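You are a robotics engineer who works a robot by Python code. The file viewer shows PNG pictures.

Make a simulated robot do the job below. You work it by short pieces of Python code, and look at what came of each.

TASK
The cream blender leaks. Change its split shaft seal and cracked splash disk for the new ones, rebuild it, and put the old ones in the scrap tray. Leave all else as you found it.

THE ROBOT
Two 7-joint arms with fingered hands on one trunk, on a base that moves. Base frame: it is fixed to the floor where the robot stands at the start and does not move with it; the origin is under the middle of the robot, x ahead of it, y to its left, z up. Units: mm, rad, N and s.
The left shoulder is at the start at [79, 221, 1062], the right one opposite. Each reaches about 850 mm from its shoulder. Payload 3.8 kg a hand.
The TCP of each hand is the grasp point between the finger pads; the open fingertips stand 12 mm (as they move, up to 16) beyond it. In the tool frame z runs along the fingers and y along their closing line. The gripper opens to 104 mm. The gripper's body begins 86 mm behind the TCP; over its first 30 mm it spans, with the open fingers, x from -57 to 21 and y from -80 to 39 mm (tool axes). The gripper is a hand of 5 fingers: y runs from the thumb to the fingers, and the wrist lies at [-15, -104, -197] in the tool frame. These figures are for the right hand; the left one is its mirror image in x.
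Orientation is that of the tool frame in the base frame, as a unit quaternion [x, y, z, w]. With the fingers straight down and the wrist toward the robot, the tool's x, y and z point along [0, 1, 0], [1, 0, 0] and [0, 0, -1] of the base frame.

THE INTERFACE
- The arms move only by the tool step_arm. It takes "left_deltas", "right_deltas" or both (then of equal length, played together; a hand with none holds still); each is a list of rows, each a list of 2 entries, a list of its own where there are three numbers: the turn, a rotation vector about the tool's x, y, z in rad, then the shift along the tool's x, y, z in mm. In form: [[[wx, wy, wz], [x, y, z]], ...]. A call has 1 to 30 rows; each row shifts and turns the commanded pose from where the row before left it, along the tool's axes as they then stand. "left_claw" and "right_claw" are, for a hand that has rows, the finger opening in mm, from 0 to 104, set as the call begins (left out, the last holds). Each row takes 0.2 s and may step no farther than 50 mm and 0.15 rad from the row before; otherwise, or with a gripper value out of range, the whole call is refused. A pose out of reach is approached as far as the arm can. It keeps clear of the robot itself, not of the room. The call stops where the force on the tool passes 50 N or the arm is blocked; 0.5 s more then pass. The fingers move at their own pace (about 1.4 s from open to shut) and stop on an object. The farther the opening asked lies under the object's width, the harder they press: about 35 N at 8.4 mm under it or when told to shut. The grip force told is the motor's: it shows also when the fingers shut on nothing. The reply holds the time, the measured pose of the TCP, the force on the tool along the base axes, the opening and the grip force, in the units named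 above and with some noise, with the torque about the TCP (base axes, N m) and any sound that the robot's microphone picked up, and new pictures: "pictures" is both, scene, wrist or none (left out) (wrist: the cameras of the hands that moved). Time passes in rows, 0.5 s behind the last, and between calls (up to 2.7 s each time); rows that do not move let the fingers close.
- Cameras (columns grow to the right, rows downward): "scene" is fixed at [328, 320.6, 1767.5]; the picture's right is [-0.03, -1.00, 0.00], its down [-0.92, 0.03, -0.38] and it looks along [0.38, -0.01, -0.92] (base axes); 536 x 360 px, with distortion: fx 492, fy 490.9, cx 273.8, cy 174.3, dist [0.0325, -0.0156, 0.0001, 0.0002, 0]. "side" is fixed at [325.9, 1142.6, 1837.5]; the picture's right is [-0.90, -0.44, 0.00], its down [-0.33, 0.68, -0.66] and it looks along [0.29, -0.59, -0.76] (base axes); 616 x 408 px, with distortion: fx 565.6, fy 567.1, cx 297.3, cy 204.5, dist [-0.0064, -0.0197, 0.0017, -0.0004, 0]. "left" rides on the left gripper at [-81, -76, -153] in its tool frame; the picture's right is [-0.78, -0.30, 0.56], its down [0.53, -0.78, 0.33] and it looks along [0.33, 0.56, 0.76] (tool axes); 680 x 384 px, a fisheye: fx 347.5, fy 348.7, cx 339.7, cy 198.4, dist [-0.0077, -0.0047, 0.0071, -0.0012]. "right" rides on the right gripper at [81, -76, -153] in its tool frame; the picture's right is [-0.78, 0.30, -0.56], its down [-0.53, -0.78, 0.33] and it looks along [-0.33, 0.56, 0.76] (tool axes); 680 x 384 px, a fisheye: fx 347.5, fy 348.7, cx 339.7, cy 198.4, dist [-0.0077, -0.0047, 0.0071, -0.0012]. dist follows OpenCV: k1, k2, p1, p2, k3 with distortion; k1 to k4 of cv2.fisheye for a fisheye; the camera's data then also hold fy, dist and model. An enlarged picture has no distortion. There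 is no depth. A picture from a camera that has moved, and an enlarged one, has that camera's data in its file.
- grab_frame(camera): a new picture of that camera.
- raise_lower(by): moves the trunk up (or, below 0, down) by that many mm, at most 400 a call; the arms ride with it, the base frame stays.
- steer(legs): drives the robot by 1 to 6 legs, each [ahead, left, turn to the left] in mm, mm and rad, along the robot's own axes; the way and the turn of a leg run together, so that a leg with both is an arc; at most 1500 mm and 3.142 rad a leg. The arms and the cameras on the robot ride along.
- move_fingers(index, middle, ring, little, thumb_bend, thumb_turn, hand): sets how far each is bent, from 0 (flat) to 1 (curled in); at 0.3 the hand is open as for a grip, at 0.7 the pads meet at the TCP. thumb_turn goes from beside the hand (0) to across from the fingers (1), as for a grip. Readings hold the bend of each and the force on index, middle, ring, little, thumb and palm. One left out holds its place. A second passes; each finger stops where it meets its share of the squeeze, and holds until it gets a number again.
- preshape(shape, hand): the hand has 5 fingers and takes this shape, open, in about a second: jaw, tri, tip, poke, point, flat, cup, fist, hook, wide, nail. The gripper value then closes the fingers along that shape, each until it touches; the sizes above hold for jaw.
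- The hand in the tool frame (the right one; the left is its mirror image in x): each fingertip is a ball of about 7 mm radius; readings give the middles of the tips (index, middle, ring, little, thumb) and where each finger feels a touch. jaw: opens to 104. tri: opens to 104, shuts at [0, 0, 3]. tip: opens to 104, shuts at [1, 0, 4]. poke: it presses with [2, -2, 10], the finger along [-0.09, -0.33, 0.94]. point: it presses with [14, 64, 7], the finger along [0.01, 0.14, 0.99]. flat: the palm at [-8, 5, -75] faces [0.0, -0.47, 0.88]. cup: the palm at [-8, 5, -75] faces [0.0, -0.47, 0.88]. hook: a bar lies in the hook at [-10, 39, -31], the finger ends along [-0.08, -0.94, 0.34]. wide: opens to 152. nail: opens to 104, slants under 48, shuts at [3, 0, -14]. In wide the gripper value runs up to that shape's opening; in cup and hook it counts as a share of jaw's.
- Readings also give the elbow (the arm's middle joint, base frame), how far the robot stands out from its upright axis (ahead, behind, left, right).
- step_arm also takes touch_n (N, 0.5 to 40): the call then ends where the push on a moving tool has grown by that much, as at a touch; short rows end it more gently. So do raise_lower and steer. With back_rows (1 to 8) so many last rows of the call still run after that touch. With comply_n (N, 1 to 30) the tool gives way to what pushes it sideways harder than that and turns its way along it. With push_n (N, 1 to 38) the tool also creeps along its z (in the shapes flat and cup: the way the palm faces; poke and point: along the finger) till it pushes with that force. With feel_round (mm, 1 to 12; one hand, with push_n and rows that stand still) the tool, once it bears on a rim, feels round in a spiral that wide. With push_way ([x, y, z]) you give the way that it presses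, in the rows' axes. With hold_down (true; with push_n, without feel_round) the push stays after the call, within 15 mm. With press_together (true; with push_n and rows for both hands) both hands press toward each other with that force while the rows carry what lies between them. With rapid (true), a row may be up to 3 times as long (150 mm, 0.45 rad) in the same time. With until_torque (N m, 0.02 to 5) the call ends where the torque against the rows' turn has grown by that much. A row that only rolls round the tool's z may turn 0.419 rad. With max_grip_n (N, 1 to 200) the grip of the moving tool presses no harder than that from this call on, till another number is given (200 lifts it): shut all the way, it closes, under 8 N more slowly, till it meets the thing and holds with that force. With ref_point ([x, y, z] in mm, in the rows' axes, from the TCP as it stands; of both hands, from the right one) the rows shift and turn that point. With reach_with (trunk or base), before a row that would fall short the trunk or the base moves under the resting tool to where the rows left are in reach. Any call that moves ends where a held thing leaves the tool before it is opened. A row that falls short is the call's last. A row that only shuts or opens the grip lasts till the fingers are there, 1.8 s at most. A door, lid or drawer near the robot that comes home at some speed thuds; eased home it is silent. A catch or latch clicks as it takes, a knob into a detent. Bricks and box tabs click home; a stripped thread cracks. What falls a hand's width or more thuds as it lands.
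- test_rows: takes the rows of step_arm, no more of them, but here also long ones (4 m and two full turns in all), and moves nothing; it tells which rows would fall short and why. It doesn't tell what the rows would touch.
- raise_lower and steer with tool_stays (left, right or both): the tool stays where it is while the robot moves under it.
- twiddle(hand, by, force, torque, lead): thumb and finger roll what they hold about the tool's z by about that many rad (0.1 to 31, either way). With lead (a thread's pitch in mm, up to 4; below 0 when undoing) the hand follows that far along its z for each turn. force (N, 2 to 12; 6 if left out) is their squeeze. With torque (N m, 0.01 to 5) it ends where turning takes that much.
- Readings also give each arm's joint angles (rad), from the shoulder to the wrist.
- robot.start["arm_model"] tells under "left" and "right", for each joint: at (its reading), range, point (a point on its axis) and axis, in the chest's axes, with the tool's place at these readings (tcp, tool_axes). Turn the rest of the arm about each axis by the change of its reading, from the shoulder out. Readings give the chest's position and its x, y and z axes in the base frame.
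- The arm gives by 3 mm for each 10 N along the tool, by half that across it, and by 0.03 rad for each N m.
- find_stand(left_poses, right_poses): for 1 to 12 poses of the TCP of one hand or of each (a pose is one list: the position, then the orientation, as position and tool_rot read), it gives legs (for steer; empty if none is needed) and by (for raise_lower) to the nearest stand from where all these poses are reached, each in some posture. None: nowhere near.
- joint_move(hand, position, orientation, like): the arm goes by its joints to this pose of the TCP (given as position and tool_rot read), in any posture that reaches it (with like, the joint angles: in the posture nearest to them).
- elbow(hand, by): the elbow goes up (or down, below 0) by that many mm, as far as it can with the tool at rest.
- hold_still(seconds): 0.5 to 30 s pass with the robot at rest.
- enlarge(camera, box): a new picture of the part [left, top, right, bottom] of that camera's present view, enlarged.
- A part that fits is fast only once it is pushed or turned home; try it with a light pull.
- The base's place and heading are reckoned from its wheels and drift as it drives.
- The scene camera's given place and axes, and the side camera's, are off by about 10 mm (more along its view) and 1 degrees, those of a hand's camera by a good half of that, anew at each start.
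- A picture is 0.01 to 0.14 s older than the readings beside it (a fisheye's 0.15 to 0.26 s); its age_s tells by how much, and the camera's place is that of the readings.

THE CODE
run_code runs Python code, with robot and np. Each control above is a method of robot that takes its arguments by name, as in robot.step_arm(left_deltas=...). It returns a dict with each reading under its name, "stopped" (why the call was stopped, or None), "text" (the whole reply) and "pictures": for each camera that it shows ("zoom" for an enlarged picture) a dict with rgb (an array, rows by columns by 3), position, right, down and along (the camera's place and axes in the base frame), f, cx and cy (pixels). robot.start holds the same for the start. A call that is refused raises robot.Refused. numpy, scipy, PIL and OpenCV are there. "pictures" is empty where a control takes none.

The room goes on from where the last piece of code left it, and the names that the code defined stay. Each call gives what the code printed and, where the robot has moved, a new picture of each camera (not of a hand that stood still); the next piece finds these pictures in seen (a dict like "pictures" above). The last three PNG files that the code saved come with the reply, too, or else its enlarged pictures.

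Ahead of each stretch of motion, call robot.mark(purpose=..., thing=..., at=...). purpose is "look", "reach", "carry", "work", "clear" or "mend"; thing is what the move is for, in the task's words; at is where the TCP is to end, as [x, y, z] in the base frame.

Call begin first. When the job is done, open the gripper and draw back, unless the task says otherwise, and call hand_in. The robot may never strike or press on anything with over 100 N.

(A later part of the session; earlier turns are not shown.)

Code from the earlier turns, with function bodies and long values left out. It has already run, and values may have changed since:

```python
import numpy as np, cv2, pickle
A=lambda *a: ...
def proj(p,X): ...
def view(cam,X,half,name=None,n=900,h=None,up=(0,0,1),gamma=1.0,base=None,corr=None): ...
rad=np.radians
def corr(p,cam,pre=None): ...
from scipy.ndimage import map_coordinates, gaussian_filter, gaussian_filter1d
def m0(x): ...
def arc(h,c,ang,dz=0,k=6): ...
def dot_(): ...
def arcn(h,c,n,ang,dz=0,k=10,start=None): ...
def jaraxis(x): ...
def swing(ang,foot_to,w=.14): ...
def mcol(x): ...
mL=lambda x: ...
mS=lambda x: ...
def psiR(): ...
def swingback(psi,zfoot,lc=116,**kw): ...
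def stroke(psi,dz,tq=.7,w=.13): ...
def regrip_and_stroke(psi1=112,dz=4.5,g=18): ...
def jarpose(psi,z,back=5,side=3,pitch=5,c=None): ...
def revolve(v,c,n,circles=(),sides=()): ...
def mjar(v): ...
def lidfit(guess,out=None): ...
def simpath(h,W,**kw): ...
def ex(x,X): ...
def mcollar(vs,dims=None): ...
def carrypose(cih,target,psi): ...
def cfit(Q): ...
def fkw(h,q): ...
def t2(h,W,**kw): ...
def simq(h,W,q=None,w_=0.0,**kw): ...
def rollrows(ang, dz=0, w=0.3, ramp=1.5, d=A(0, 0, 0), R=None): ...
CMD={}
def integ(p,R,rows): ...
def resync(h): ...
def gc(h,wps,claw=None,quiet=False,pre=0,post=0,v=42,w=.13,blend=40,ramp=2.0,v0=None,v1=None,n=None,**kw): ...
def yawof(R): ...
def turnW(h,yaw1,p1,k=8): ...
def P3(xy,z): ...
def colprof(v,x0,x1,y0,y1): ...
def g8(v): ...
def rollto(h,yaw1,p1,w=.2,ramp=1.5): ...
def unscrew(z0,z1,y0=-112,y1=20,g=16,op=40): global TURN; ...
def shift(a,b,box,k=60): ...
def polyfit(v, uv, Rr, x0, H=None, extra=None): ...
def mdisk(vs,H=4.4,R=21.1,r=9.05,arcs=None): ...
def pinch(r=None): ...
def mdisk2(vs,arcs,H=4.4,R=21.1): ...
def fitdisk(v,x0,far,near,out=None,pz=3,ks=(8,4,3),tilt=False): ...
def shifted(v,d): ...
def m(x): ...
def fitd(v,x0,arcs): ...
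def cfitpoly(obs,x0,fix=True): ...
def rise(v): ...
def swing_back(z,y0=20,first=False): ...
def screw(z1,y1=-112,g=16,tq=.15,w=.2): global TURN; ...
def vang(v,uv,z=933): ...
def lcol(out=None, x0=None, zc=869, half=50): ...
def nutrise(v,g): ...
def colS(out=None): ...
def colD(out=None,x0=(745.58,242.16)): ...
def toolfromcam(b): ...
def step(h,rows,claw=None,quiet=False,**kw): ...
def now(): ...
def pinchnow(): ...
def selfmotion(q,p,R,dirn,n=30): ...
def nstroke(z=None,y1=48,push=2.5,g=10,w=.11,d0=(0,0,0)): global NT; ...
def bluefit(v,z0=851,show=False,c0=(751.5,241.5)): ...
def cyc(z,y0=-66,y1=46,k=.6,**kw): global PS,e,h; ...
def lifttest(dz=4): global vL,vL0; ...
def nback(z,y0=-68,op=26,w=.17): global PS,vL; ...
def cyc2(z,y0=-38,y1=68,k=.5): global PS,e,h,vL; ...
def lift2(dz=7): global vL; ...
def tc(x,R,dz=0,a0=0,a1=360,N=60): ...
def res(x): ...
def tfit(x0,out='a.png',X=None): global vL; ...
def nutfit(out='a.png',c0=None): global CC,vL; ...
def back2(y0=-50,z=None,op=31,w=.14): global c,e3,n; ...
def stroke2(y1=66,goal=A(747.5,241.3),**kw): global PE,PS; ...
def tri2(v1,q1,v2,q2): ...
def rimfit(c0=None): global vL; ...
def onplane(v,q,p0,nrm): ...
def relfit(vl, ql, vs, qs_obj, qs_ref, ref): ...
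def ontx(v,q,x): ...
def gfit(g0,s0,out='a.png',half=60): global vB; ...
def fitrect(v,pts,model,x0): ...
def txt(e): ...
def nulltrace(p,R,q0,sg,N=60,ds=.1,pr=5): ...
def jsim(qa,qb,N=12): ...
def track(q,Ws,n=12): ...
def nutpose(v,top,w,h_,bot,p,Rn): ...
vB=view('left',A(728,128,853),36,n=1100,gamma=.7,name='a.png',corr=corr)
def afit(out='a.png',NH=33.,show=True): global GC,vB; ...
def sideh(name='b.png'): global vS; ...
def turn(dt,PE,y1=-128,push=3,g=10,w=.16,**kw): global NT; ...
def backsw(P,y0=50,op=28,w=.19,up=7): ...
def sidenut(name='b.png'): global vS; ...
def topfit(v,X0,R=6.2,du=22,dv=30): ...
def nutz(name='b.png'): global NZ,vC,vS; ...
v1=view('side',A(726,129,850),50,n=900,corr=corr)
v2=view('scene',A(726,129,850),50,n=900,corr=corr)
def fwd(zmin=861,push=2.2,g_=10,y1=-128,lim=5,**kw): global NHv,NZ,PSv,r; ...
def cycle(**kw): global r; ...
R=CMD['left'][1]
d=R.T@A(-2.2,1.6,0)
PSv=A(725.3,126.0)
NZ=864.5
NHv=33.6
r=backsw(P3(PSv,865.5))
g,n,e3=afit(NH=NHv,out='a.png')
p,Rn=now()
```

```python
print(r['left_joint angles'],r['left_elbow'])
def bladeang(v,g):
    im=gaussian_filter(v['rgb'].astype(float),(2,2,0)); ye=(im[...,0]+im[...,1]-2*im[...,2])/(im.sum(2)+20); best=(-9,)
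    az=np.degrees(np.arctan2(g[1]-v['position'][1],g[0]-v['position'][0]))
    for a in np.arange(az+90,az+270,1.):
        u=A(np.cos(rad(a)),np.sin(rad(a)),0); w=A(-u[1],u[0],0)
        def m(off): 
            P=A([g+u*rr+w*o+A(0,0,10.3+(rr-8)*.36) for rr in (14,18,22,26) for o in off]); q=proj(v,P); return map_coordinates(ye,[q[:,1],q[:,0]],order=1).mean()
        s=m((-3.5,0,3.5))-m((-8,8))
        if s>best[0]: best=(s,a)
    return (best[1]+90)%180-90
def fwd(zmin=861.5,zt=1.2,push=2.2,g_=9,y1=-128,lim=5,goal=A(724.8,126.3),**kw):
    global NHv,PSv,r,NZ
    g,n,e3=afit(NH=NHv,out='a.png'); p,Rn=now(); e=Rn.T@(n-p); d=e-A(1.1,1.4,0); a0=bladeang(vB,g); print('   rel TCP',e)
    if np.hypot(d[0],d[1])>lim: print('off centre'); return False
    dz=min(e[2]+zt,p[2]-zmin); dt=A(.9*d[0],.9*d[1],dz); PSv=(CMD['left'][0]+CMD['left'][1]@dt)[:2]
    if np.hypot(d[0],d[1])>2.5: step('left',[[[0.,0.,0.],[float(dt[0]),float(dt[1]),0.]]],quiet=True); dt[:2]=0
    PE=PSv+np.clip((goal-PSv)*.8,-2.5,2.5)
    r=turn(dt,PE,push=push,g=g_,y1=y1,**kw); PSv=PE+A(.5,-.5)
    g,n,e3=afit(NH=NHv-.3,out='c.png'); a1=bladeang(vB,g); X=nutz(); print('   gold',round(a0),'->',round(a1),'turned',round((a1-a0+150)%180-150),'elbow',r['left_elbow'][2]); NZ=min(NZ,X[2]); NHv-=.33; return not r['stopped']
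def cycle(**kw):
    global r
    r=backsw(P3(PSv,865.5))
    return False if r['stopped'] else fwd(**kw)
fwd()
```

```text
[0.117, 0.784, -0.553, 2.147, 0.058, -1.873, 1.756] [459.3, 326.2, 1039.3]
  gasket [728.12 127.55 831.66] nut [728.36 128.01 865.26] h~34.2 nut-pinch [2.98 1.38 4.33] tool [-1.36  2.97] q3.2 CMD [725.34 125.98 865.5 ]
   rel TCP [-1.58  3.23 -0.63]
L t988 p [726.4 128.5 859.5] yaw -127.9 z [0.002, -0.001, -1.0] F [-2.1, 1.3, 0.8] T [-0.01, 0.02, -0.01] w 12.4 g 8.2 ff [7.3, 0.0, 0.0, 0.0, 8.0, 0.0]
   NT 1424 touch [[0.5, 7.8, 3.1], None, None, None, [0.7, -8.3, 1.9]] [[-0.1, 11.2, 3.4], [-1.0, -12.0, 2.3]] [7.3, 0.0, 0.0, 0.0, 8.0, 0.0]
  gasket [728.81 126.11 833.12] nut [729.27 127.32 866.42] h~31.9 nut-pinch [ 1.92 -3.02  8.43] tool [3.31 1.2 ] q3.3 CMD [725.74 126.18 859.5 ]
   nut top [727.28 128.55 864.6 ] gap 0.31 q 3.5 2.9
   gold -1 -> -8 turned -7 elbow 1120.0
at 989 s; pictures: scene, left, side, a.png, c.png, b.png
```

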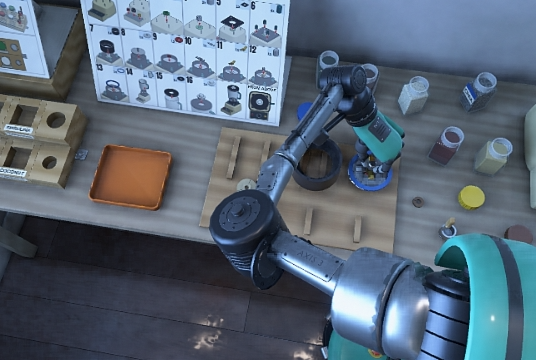

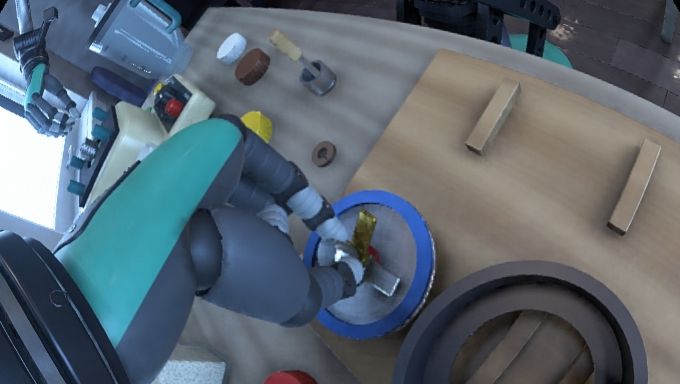

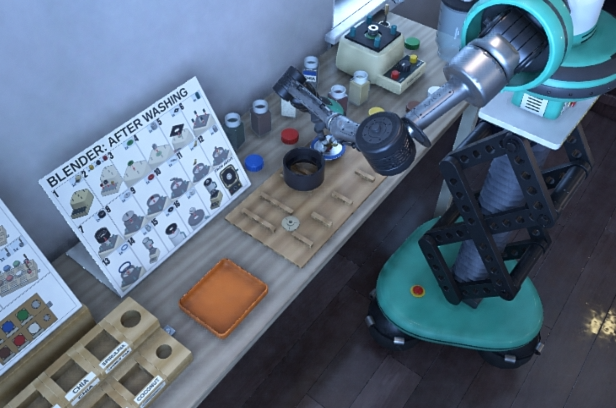

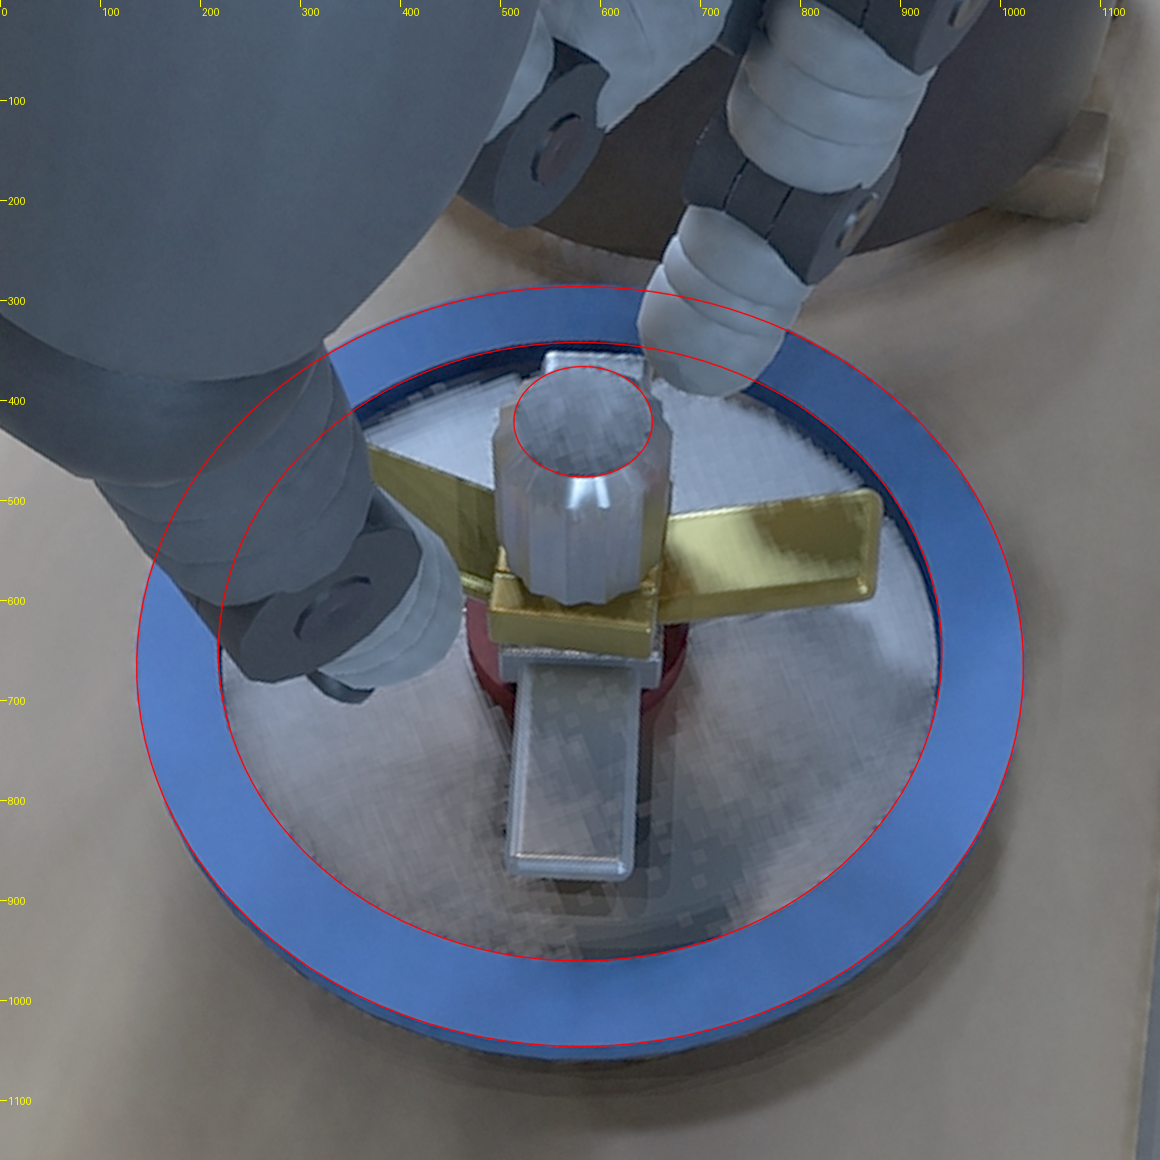

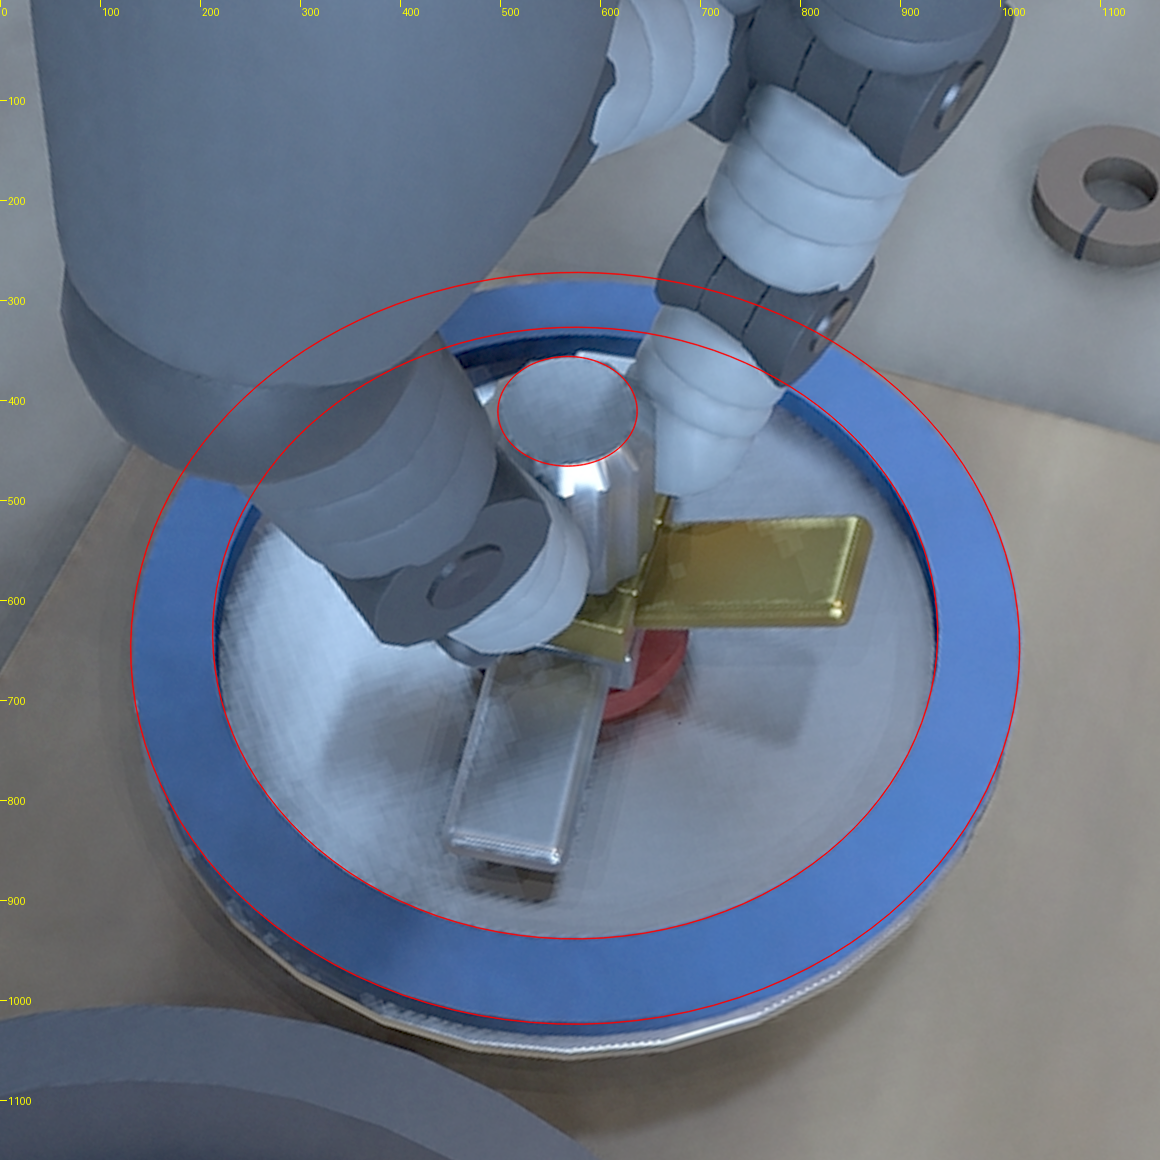

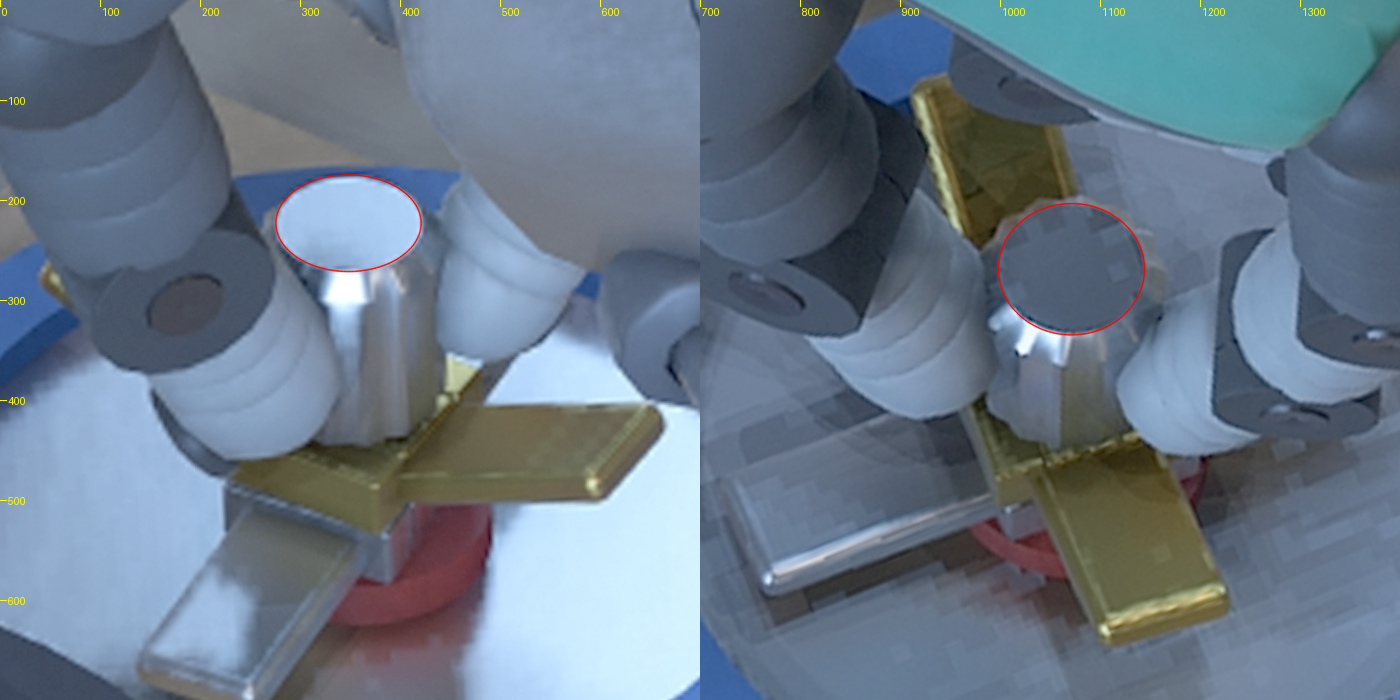

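```python
R=CMD['left'][1]; d=R.T@A(-1.6,1.2,0)
r=step('left',[[[0,0,0],[d[0],d[1],0]]],quiet=True)
PSv=A(726.0,126.2); NHv=33.0
cycle(push=1.6,g_=14,w=.2,goal=A(723.3,128.0))
```

```text
L t995 p [726.3 126.8 865.6] yaw 50.2 z [-0.005, 0.004, -1.0] F [0.5, 0.6, -1.1] T [0.0, -0.01, 0.01] w 30.4 g 0.1 ff [0.0, 0.0, 0.0, 0.0, 0.1, 0.0]
  gasket [727.53 128.08 831.97] nut [727.6  128.43 864.97] h~33.5 nut-pinch [2.07 0.64 2.19] tool [-1.16  1.82] q3.6 CMD [726.04 126.17 865.5 ]
   rel TCP [-1.22  1.57  1.  ]
L t999 p [725.6 129.2 860.2] yaw -127.9 z [-0.008, 0.001, -1.0] F [1.2, 0.1, 2.3] T [-0.05, -0.01, 0.0] w 12.8 g 13.1 ff [7.0, 0.1, 0.0, 0.0, 7.5, 0.0]
   NT 1602 touch [[-0.6, 8.1, 2.4], None, None, None, [-0.5, -7.6, 2.3]] [[-0.7, 12.1, 4.0], [-0.2, -12.3, 1.8]] [7.0, 0.1, 0.0, 0.0, 7.5, 0.0]
  gasket [726.74 125.26 831.4 ] nut [727.16 126.24 864.1 ] h~31.5 nut-pinch [ 1.51 -2.98  7.21] tool [2.97 1.43] q3.2 CMD [725.23 127.39 859.51]
   nut top [725.24 129.01 863.39] gap 0.44 q 3.5 2.8
   gold -6 -> -46 turned -40 elbow 1119.3
at 999 s; pictures: scene, side, a.png, c.png, b.png
```

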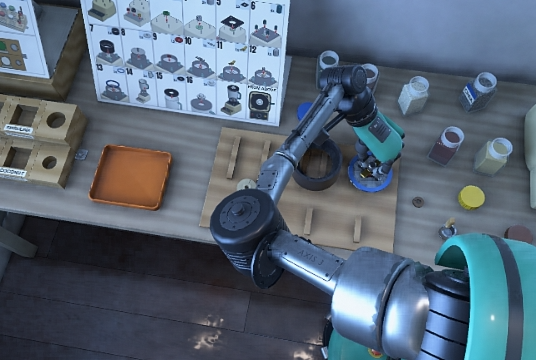

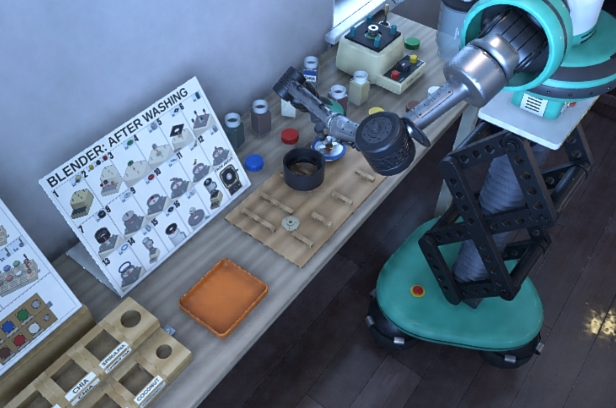

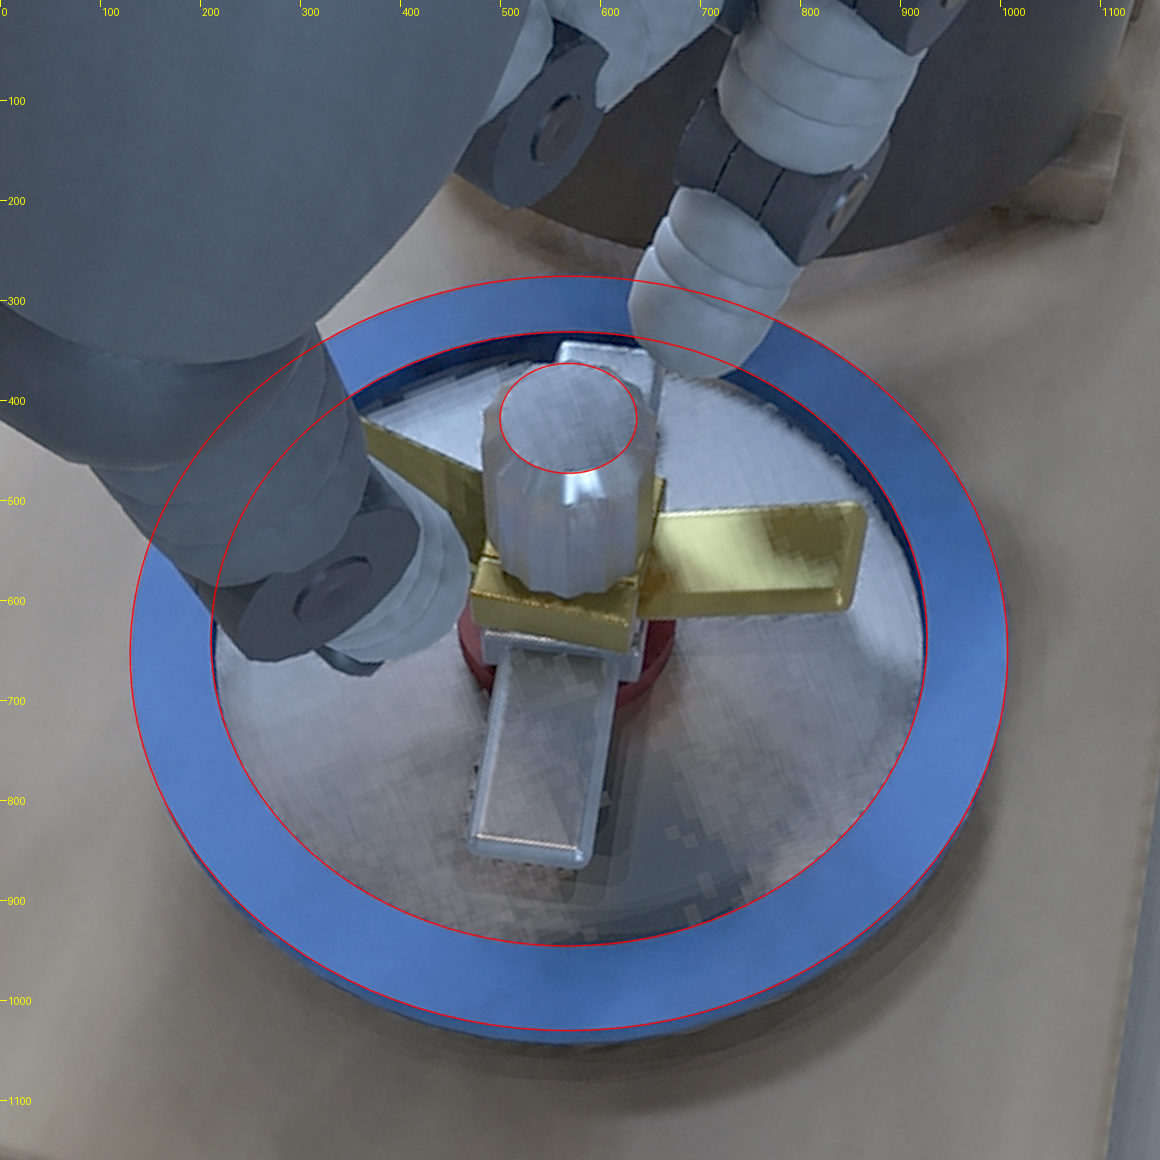

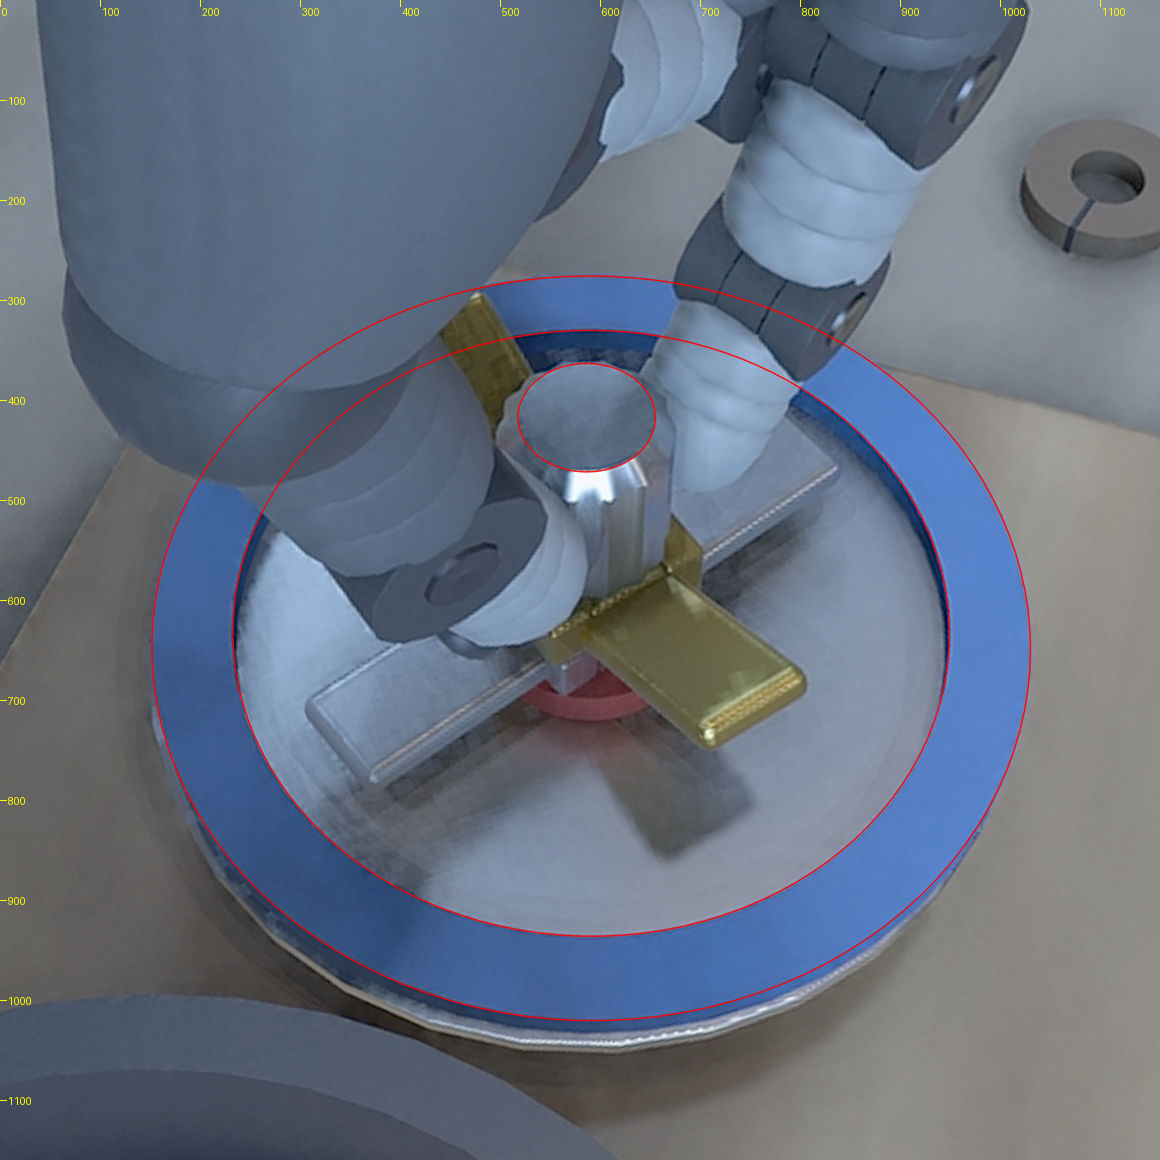

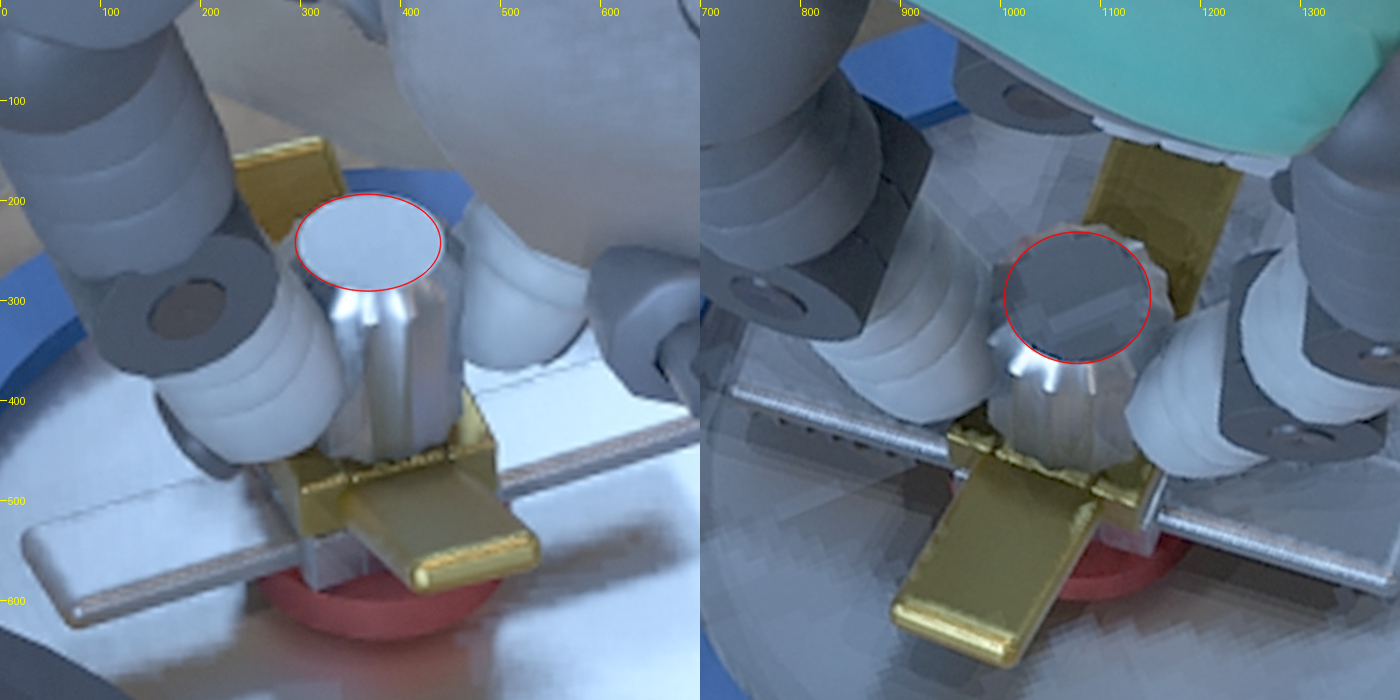

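```python
PSv=A(725.0,126.0); NHv=32.5
cycle(push=2.0,g_=14,w=.2,goal=A(724.6,128.0),zmin=861,zt=1.0)
```

```text
L t1005 p [725.  128.4 864.7] yaw 50.2 z [-0.002, 0.001, -1.0] F [0.2, -0.4, 0.4] T [0.01, 0.0, -0.03] w 29.9 g 0.0 ff [0.0, 0.1, 0.0, 0.1, 0.1, 0.0]
  gasket [726.3  127.   831.71] nut [726.78 127.71 864.21] h~33.4 nut-pinch [1.58 1.24 2.85] tool [-0.39  1.97] q3.7 CMD [725.04 125.97 865.5 ]
   rel TCP [-0.47  1.88  0.71]
L t1009 p [724.5 128.9 860.2] yaw -128.1 z [-0.006, 0.002, -1.0] F [0.1, 0.6, 2.1] T [0.0, 0.03, 0.01] w 13.2 g 13.7 ff [12.8, 0.0, 0.0, 0.0, 12.6, 0.0]
   NT 1780 touch [[-1.2, 7.4, 2.8], None, None, None, [0.8, -8.8, 1.0]] [[-0.8, 10.9, 4.6], [-0.4, -13.3, 1.7]] [12.8, 0.0, 0.0, 0.0, 12.6, 0.0]
  gasket [725.67 128.7  831.01] nut [726.32 129.34 863.21] h~31.5 nut-pinch [-0.47 -1.29  7.14] tool [0.36 1.31] q3.3 CMD [724.96 127.48 859.57]
   nut top [723.41 131.17 863.03] gap 0.06 q 3.4 2.8
   gold -47 -> -67 turned -20 elbow 1119.4
at 1009 s; pictures: scene, side, a.png, c.png, b.png
```

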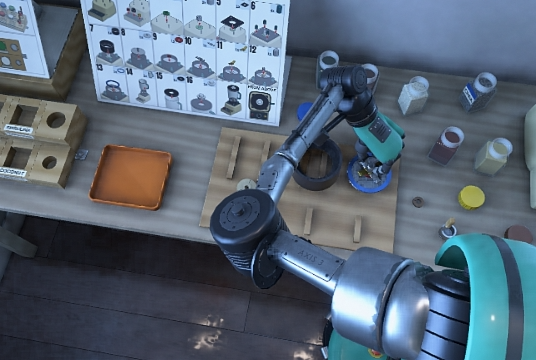

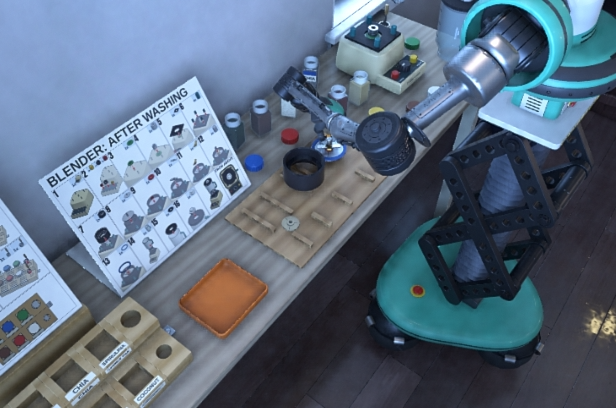

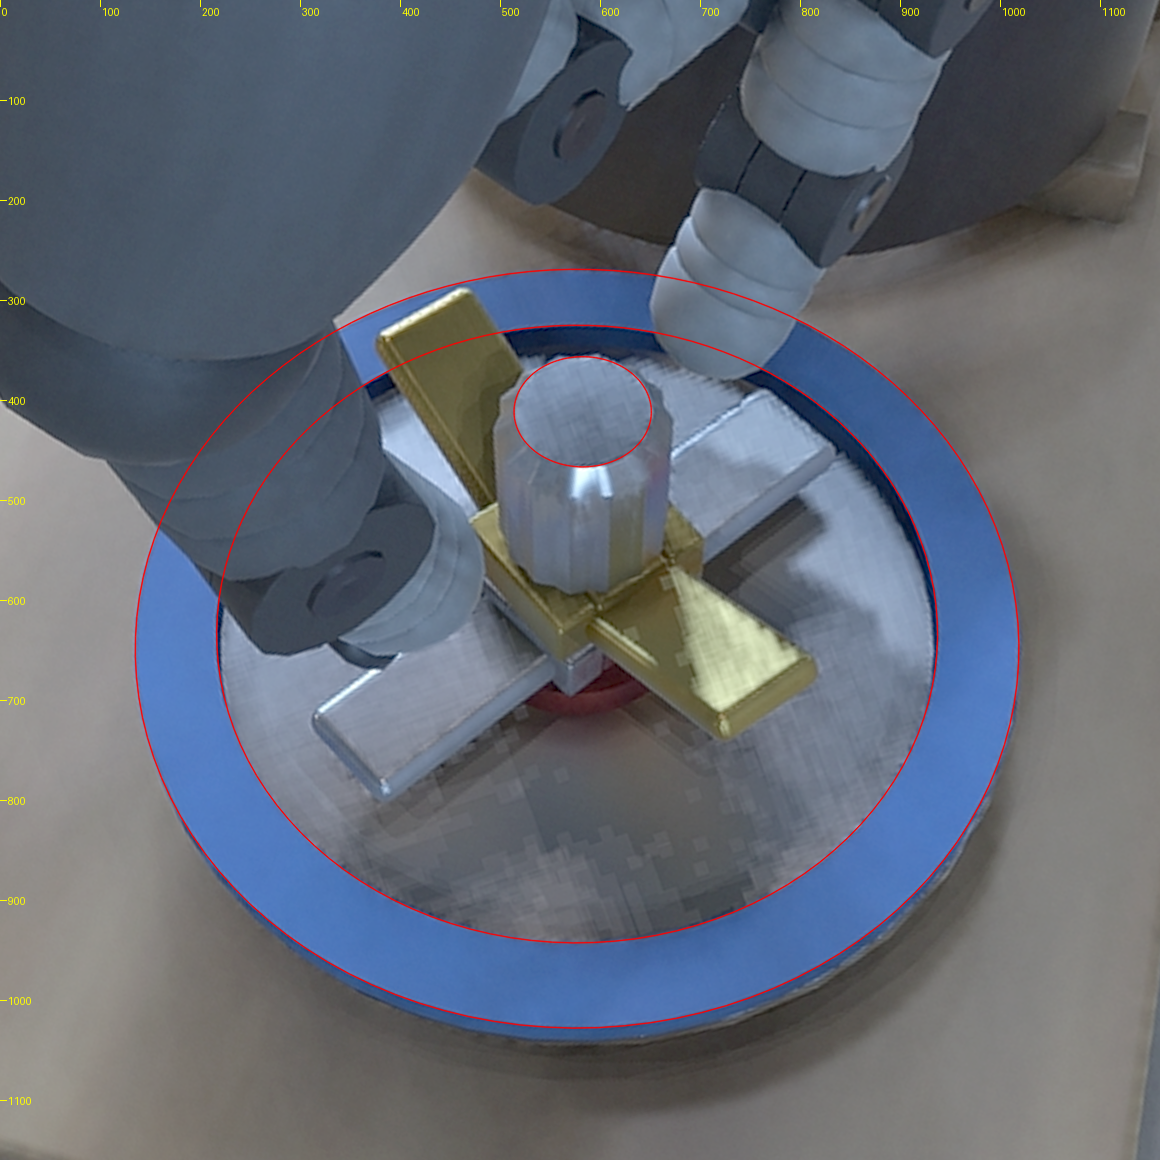

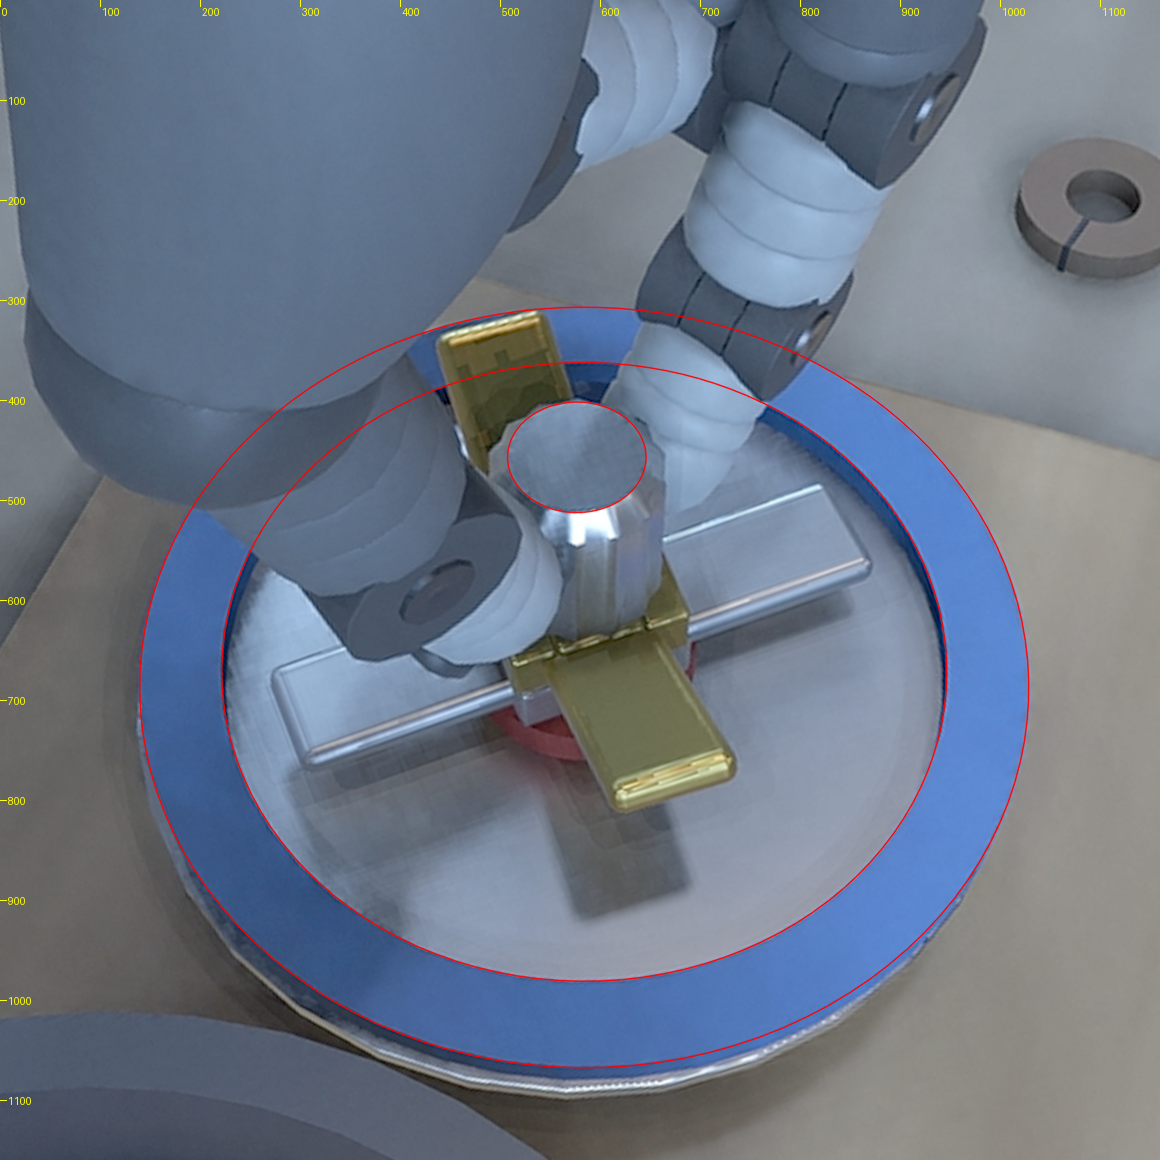

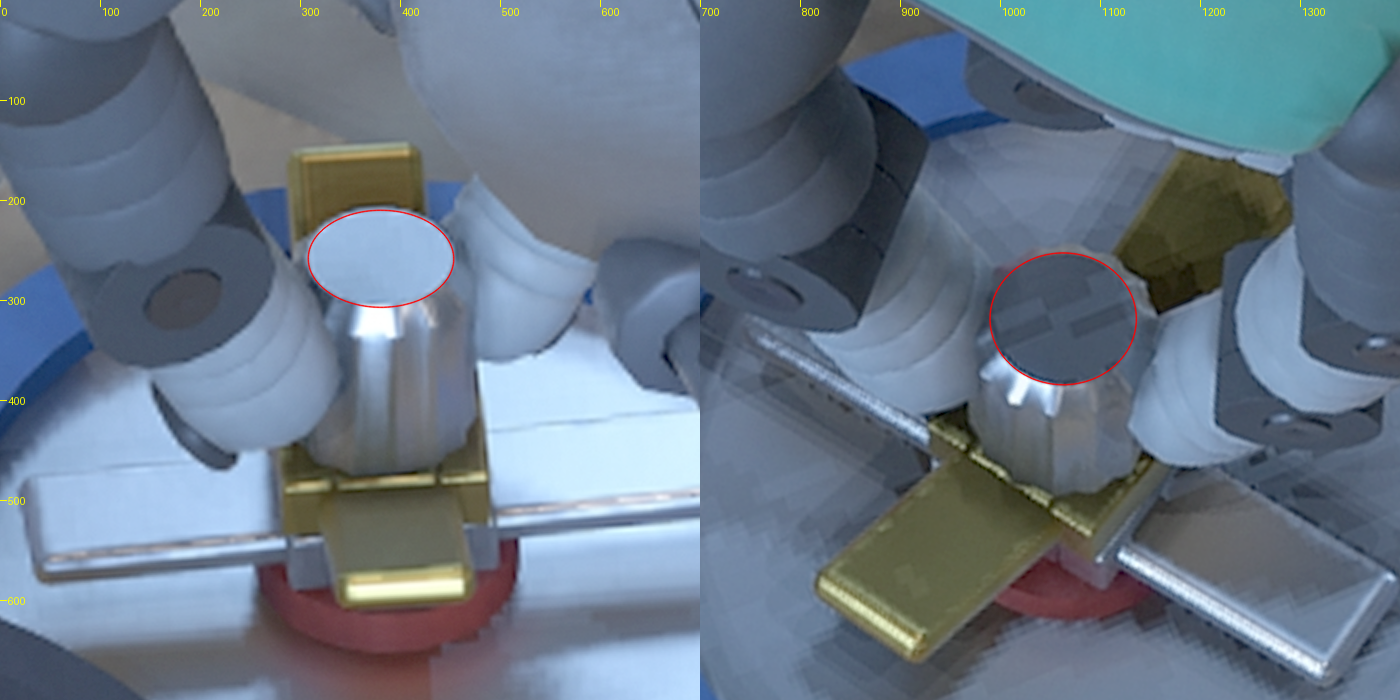

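```python
PSv=A(724.6,127.3); NHv=32.2
cycle(push=2.0,g_=14,w=.2,goal=A(725.2,127.2),zmin=861,zt=1.0)
```

```text
L t1014 p [723.2 128.4 865.3] yaw 50.2 z [-0.003, -0.001, -1.0] F [0.3, -0.4, 0.1] T [-0.03, -0.02, 0.02] w 26.7 g 0.1 ff [0.0, 0.0, 0.0, 0.0, 0.0, 0.0]
  gasket [724.14 129.47 831.54] nut [724.73 130.08 863.74] h~33.0 nut-pinch [0.78 2.25 1.43] tool [0.86 2.22] q3.8 CMD [724.64 127.27 865.5 ]
   rel TCP [0.54 1.88 2.07]
L t1019 p [725.7 128.2 859.7] yaw -128.1 z [-0.002, 0.007, -1.0] F [1.6, 0.3, 3.0] T [-0.05, -0.03, 0.04] w 9.4 g 13.8 ff [13.3, 0.0, 0.0, 0.0, 14.3, 0.1]
   NT 1958 touch [[-3.4, 8.1, 4.4], None, None, None, [-0.6, -7.7, 2.1]] [[-2.1, 12.0, 3.8], [-1.1, -12.1, 3.8]] [13.3, 0.0, 0.0, 0.0, 14.3, 0.1]
  gasket [723.94 128.38 831.4 ] nut [724.71 128.81 863.3 ] h~31.5 nut-pinch [-0.08 -1.77  7.53] tool [0.97 1.45] q3.1 CMD [725.22 127.22 858.8 ]
   nut top [722.72 130.82 862.58] gap 0.36 q 3.4 3.0
   gold -62 -> -85 turned -23 elbow 1120.2
at 1019 s; pictures: scene, left, side, a.png, c.png, b.png
```

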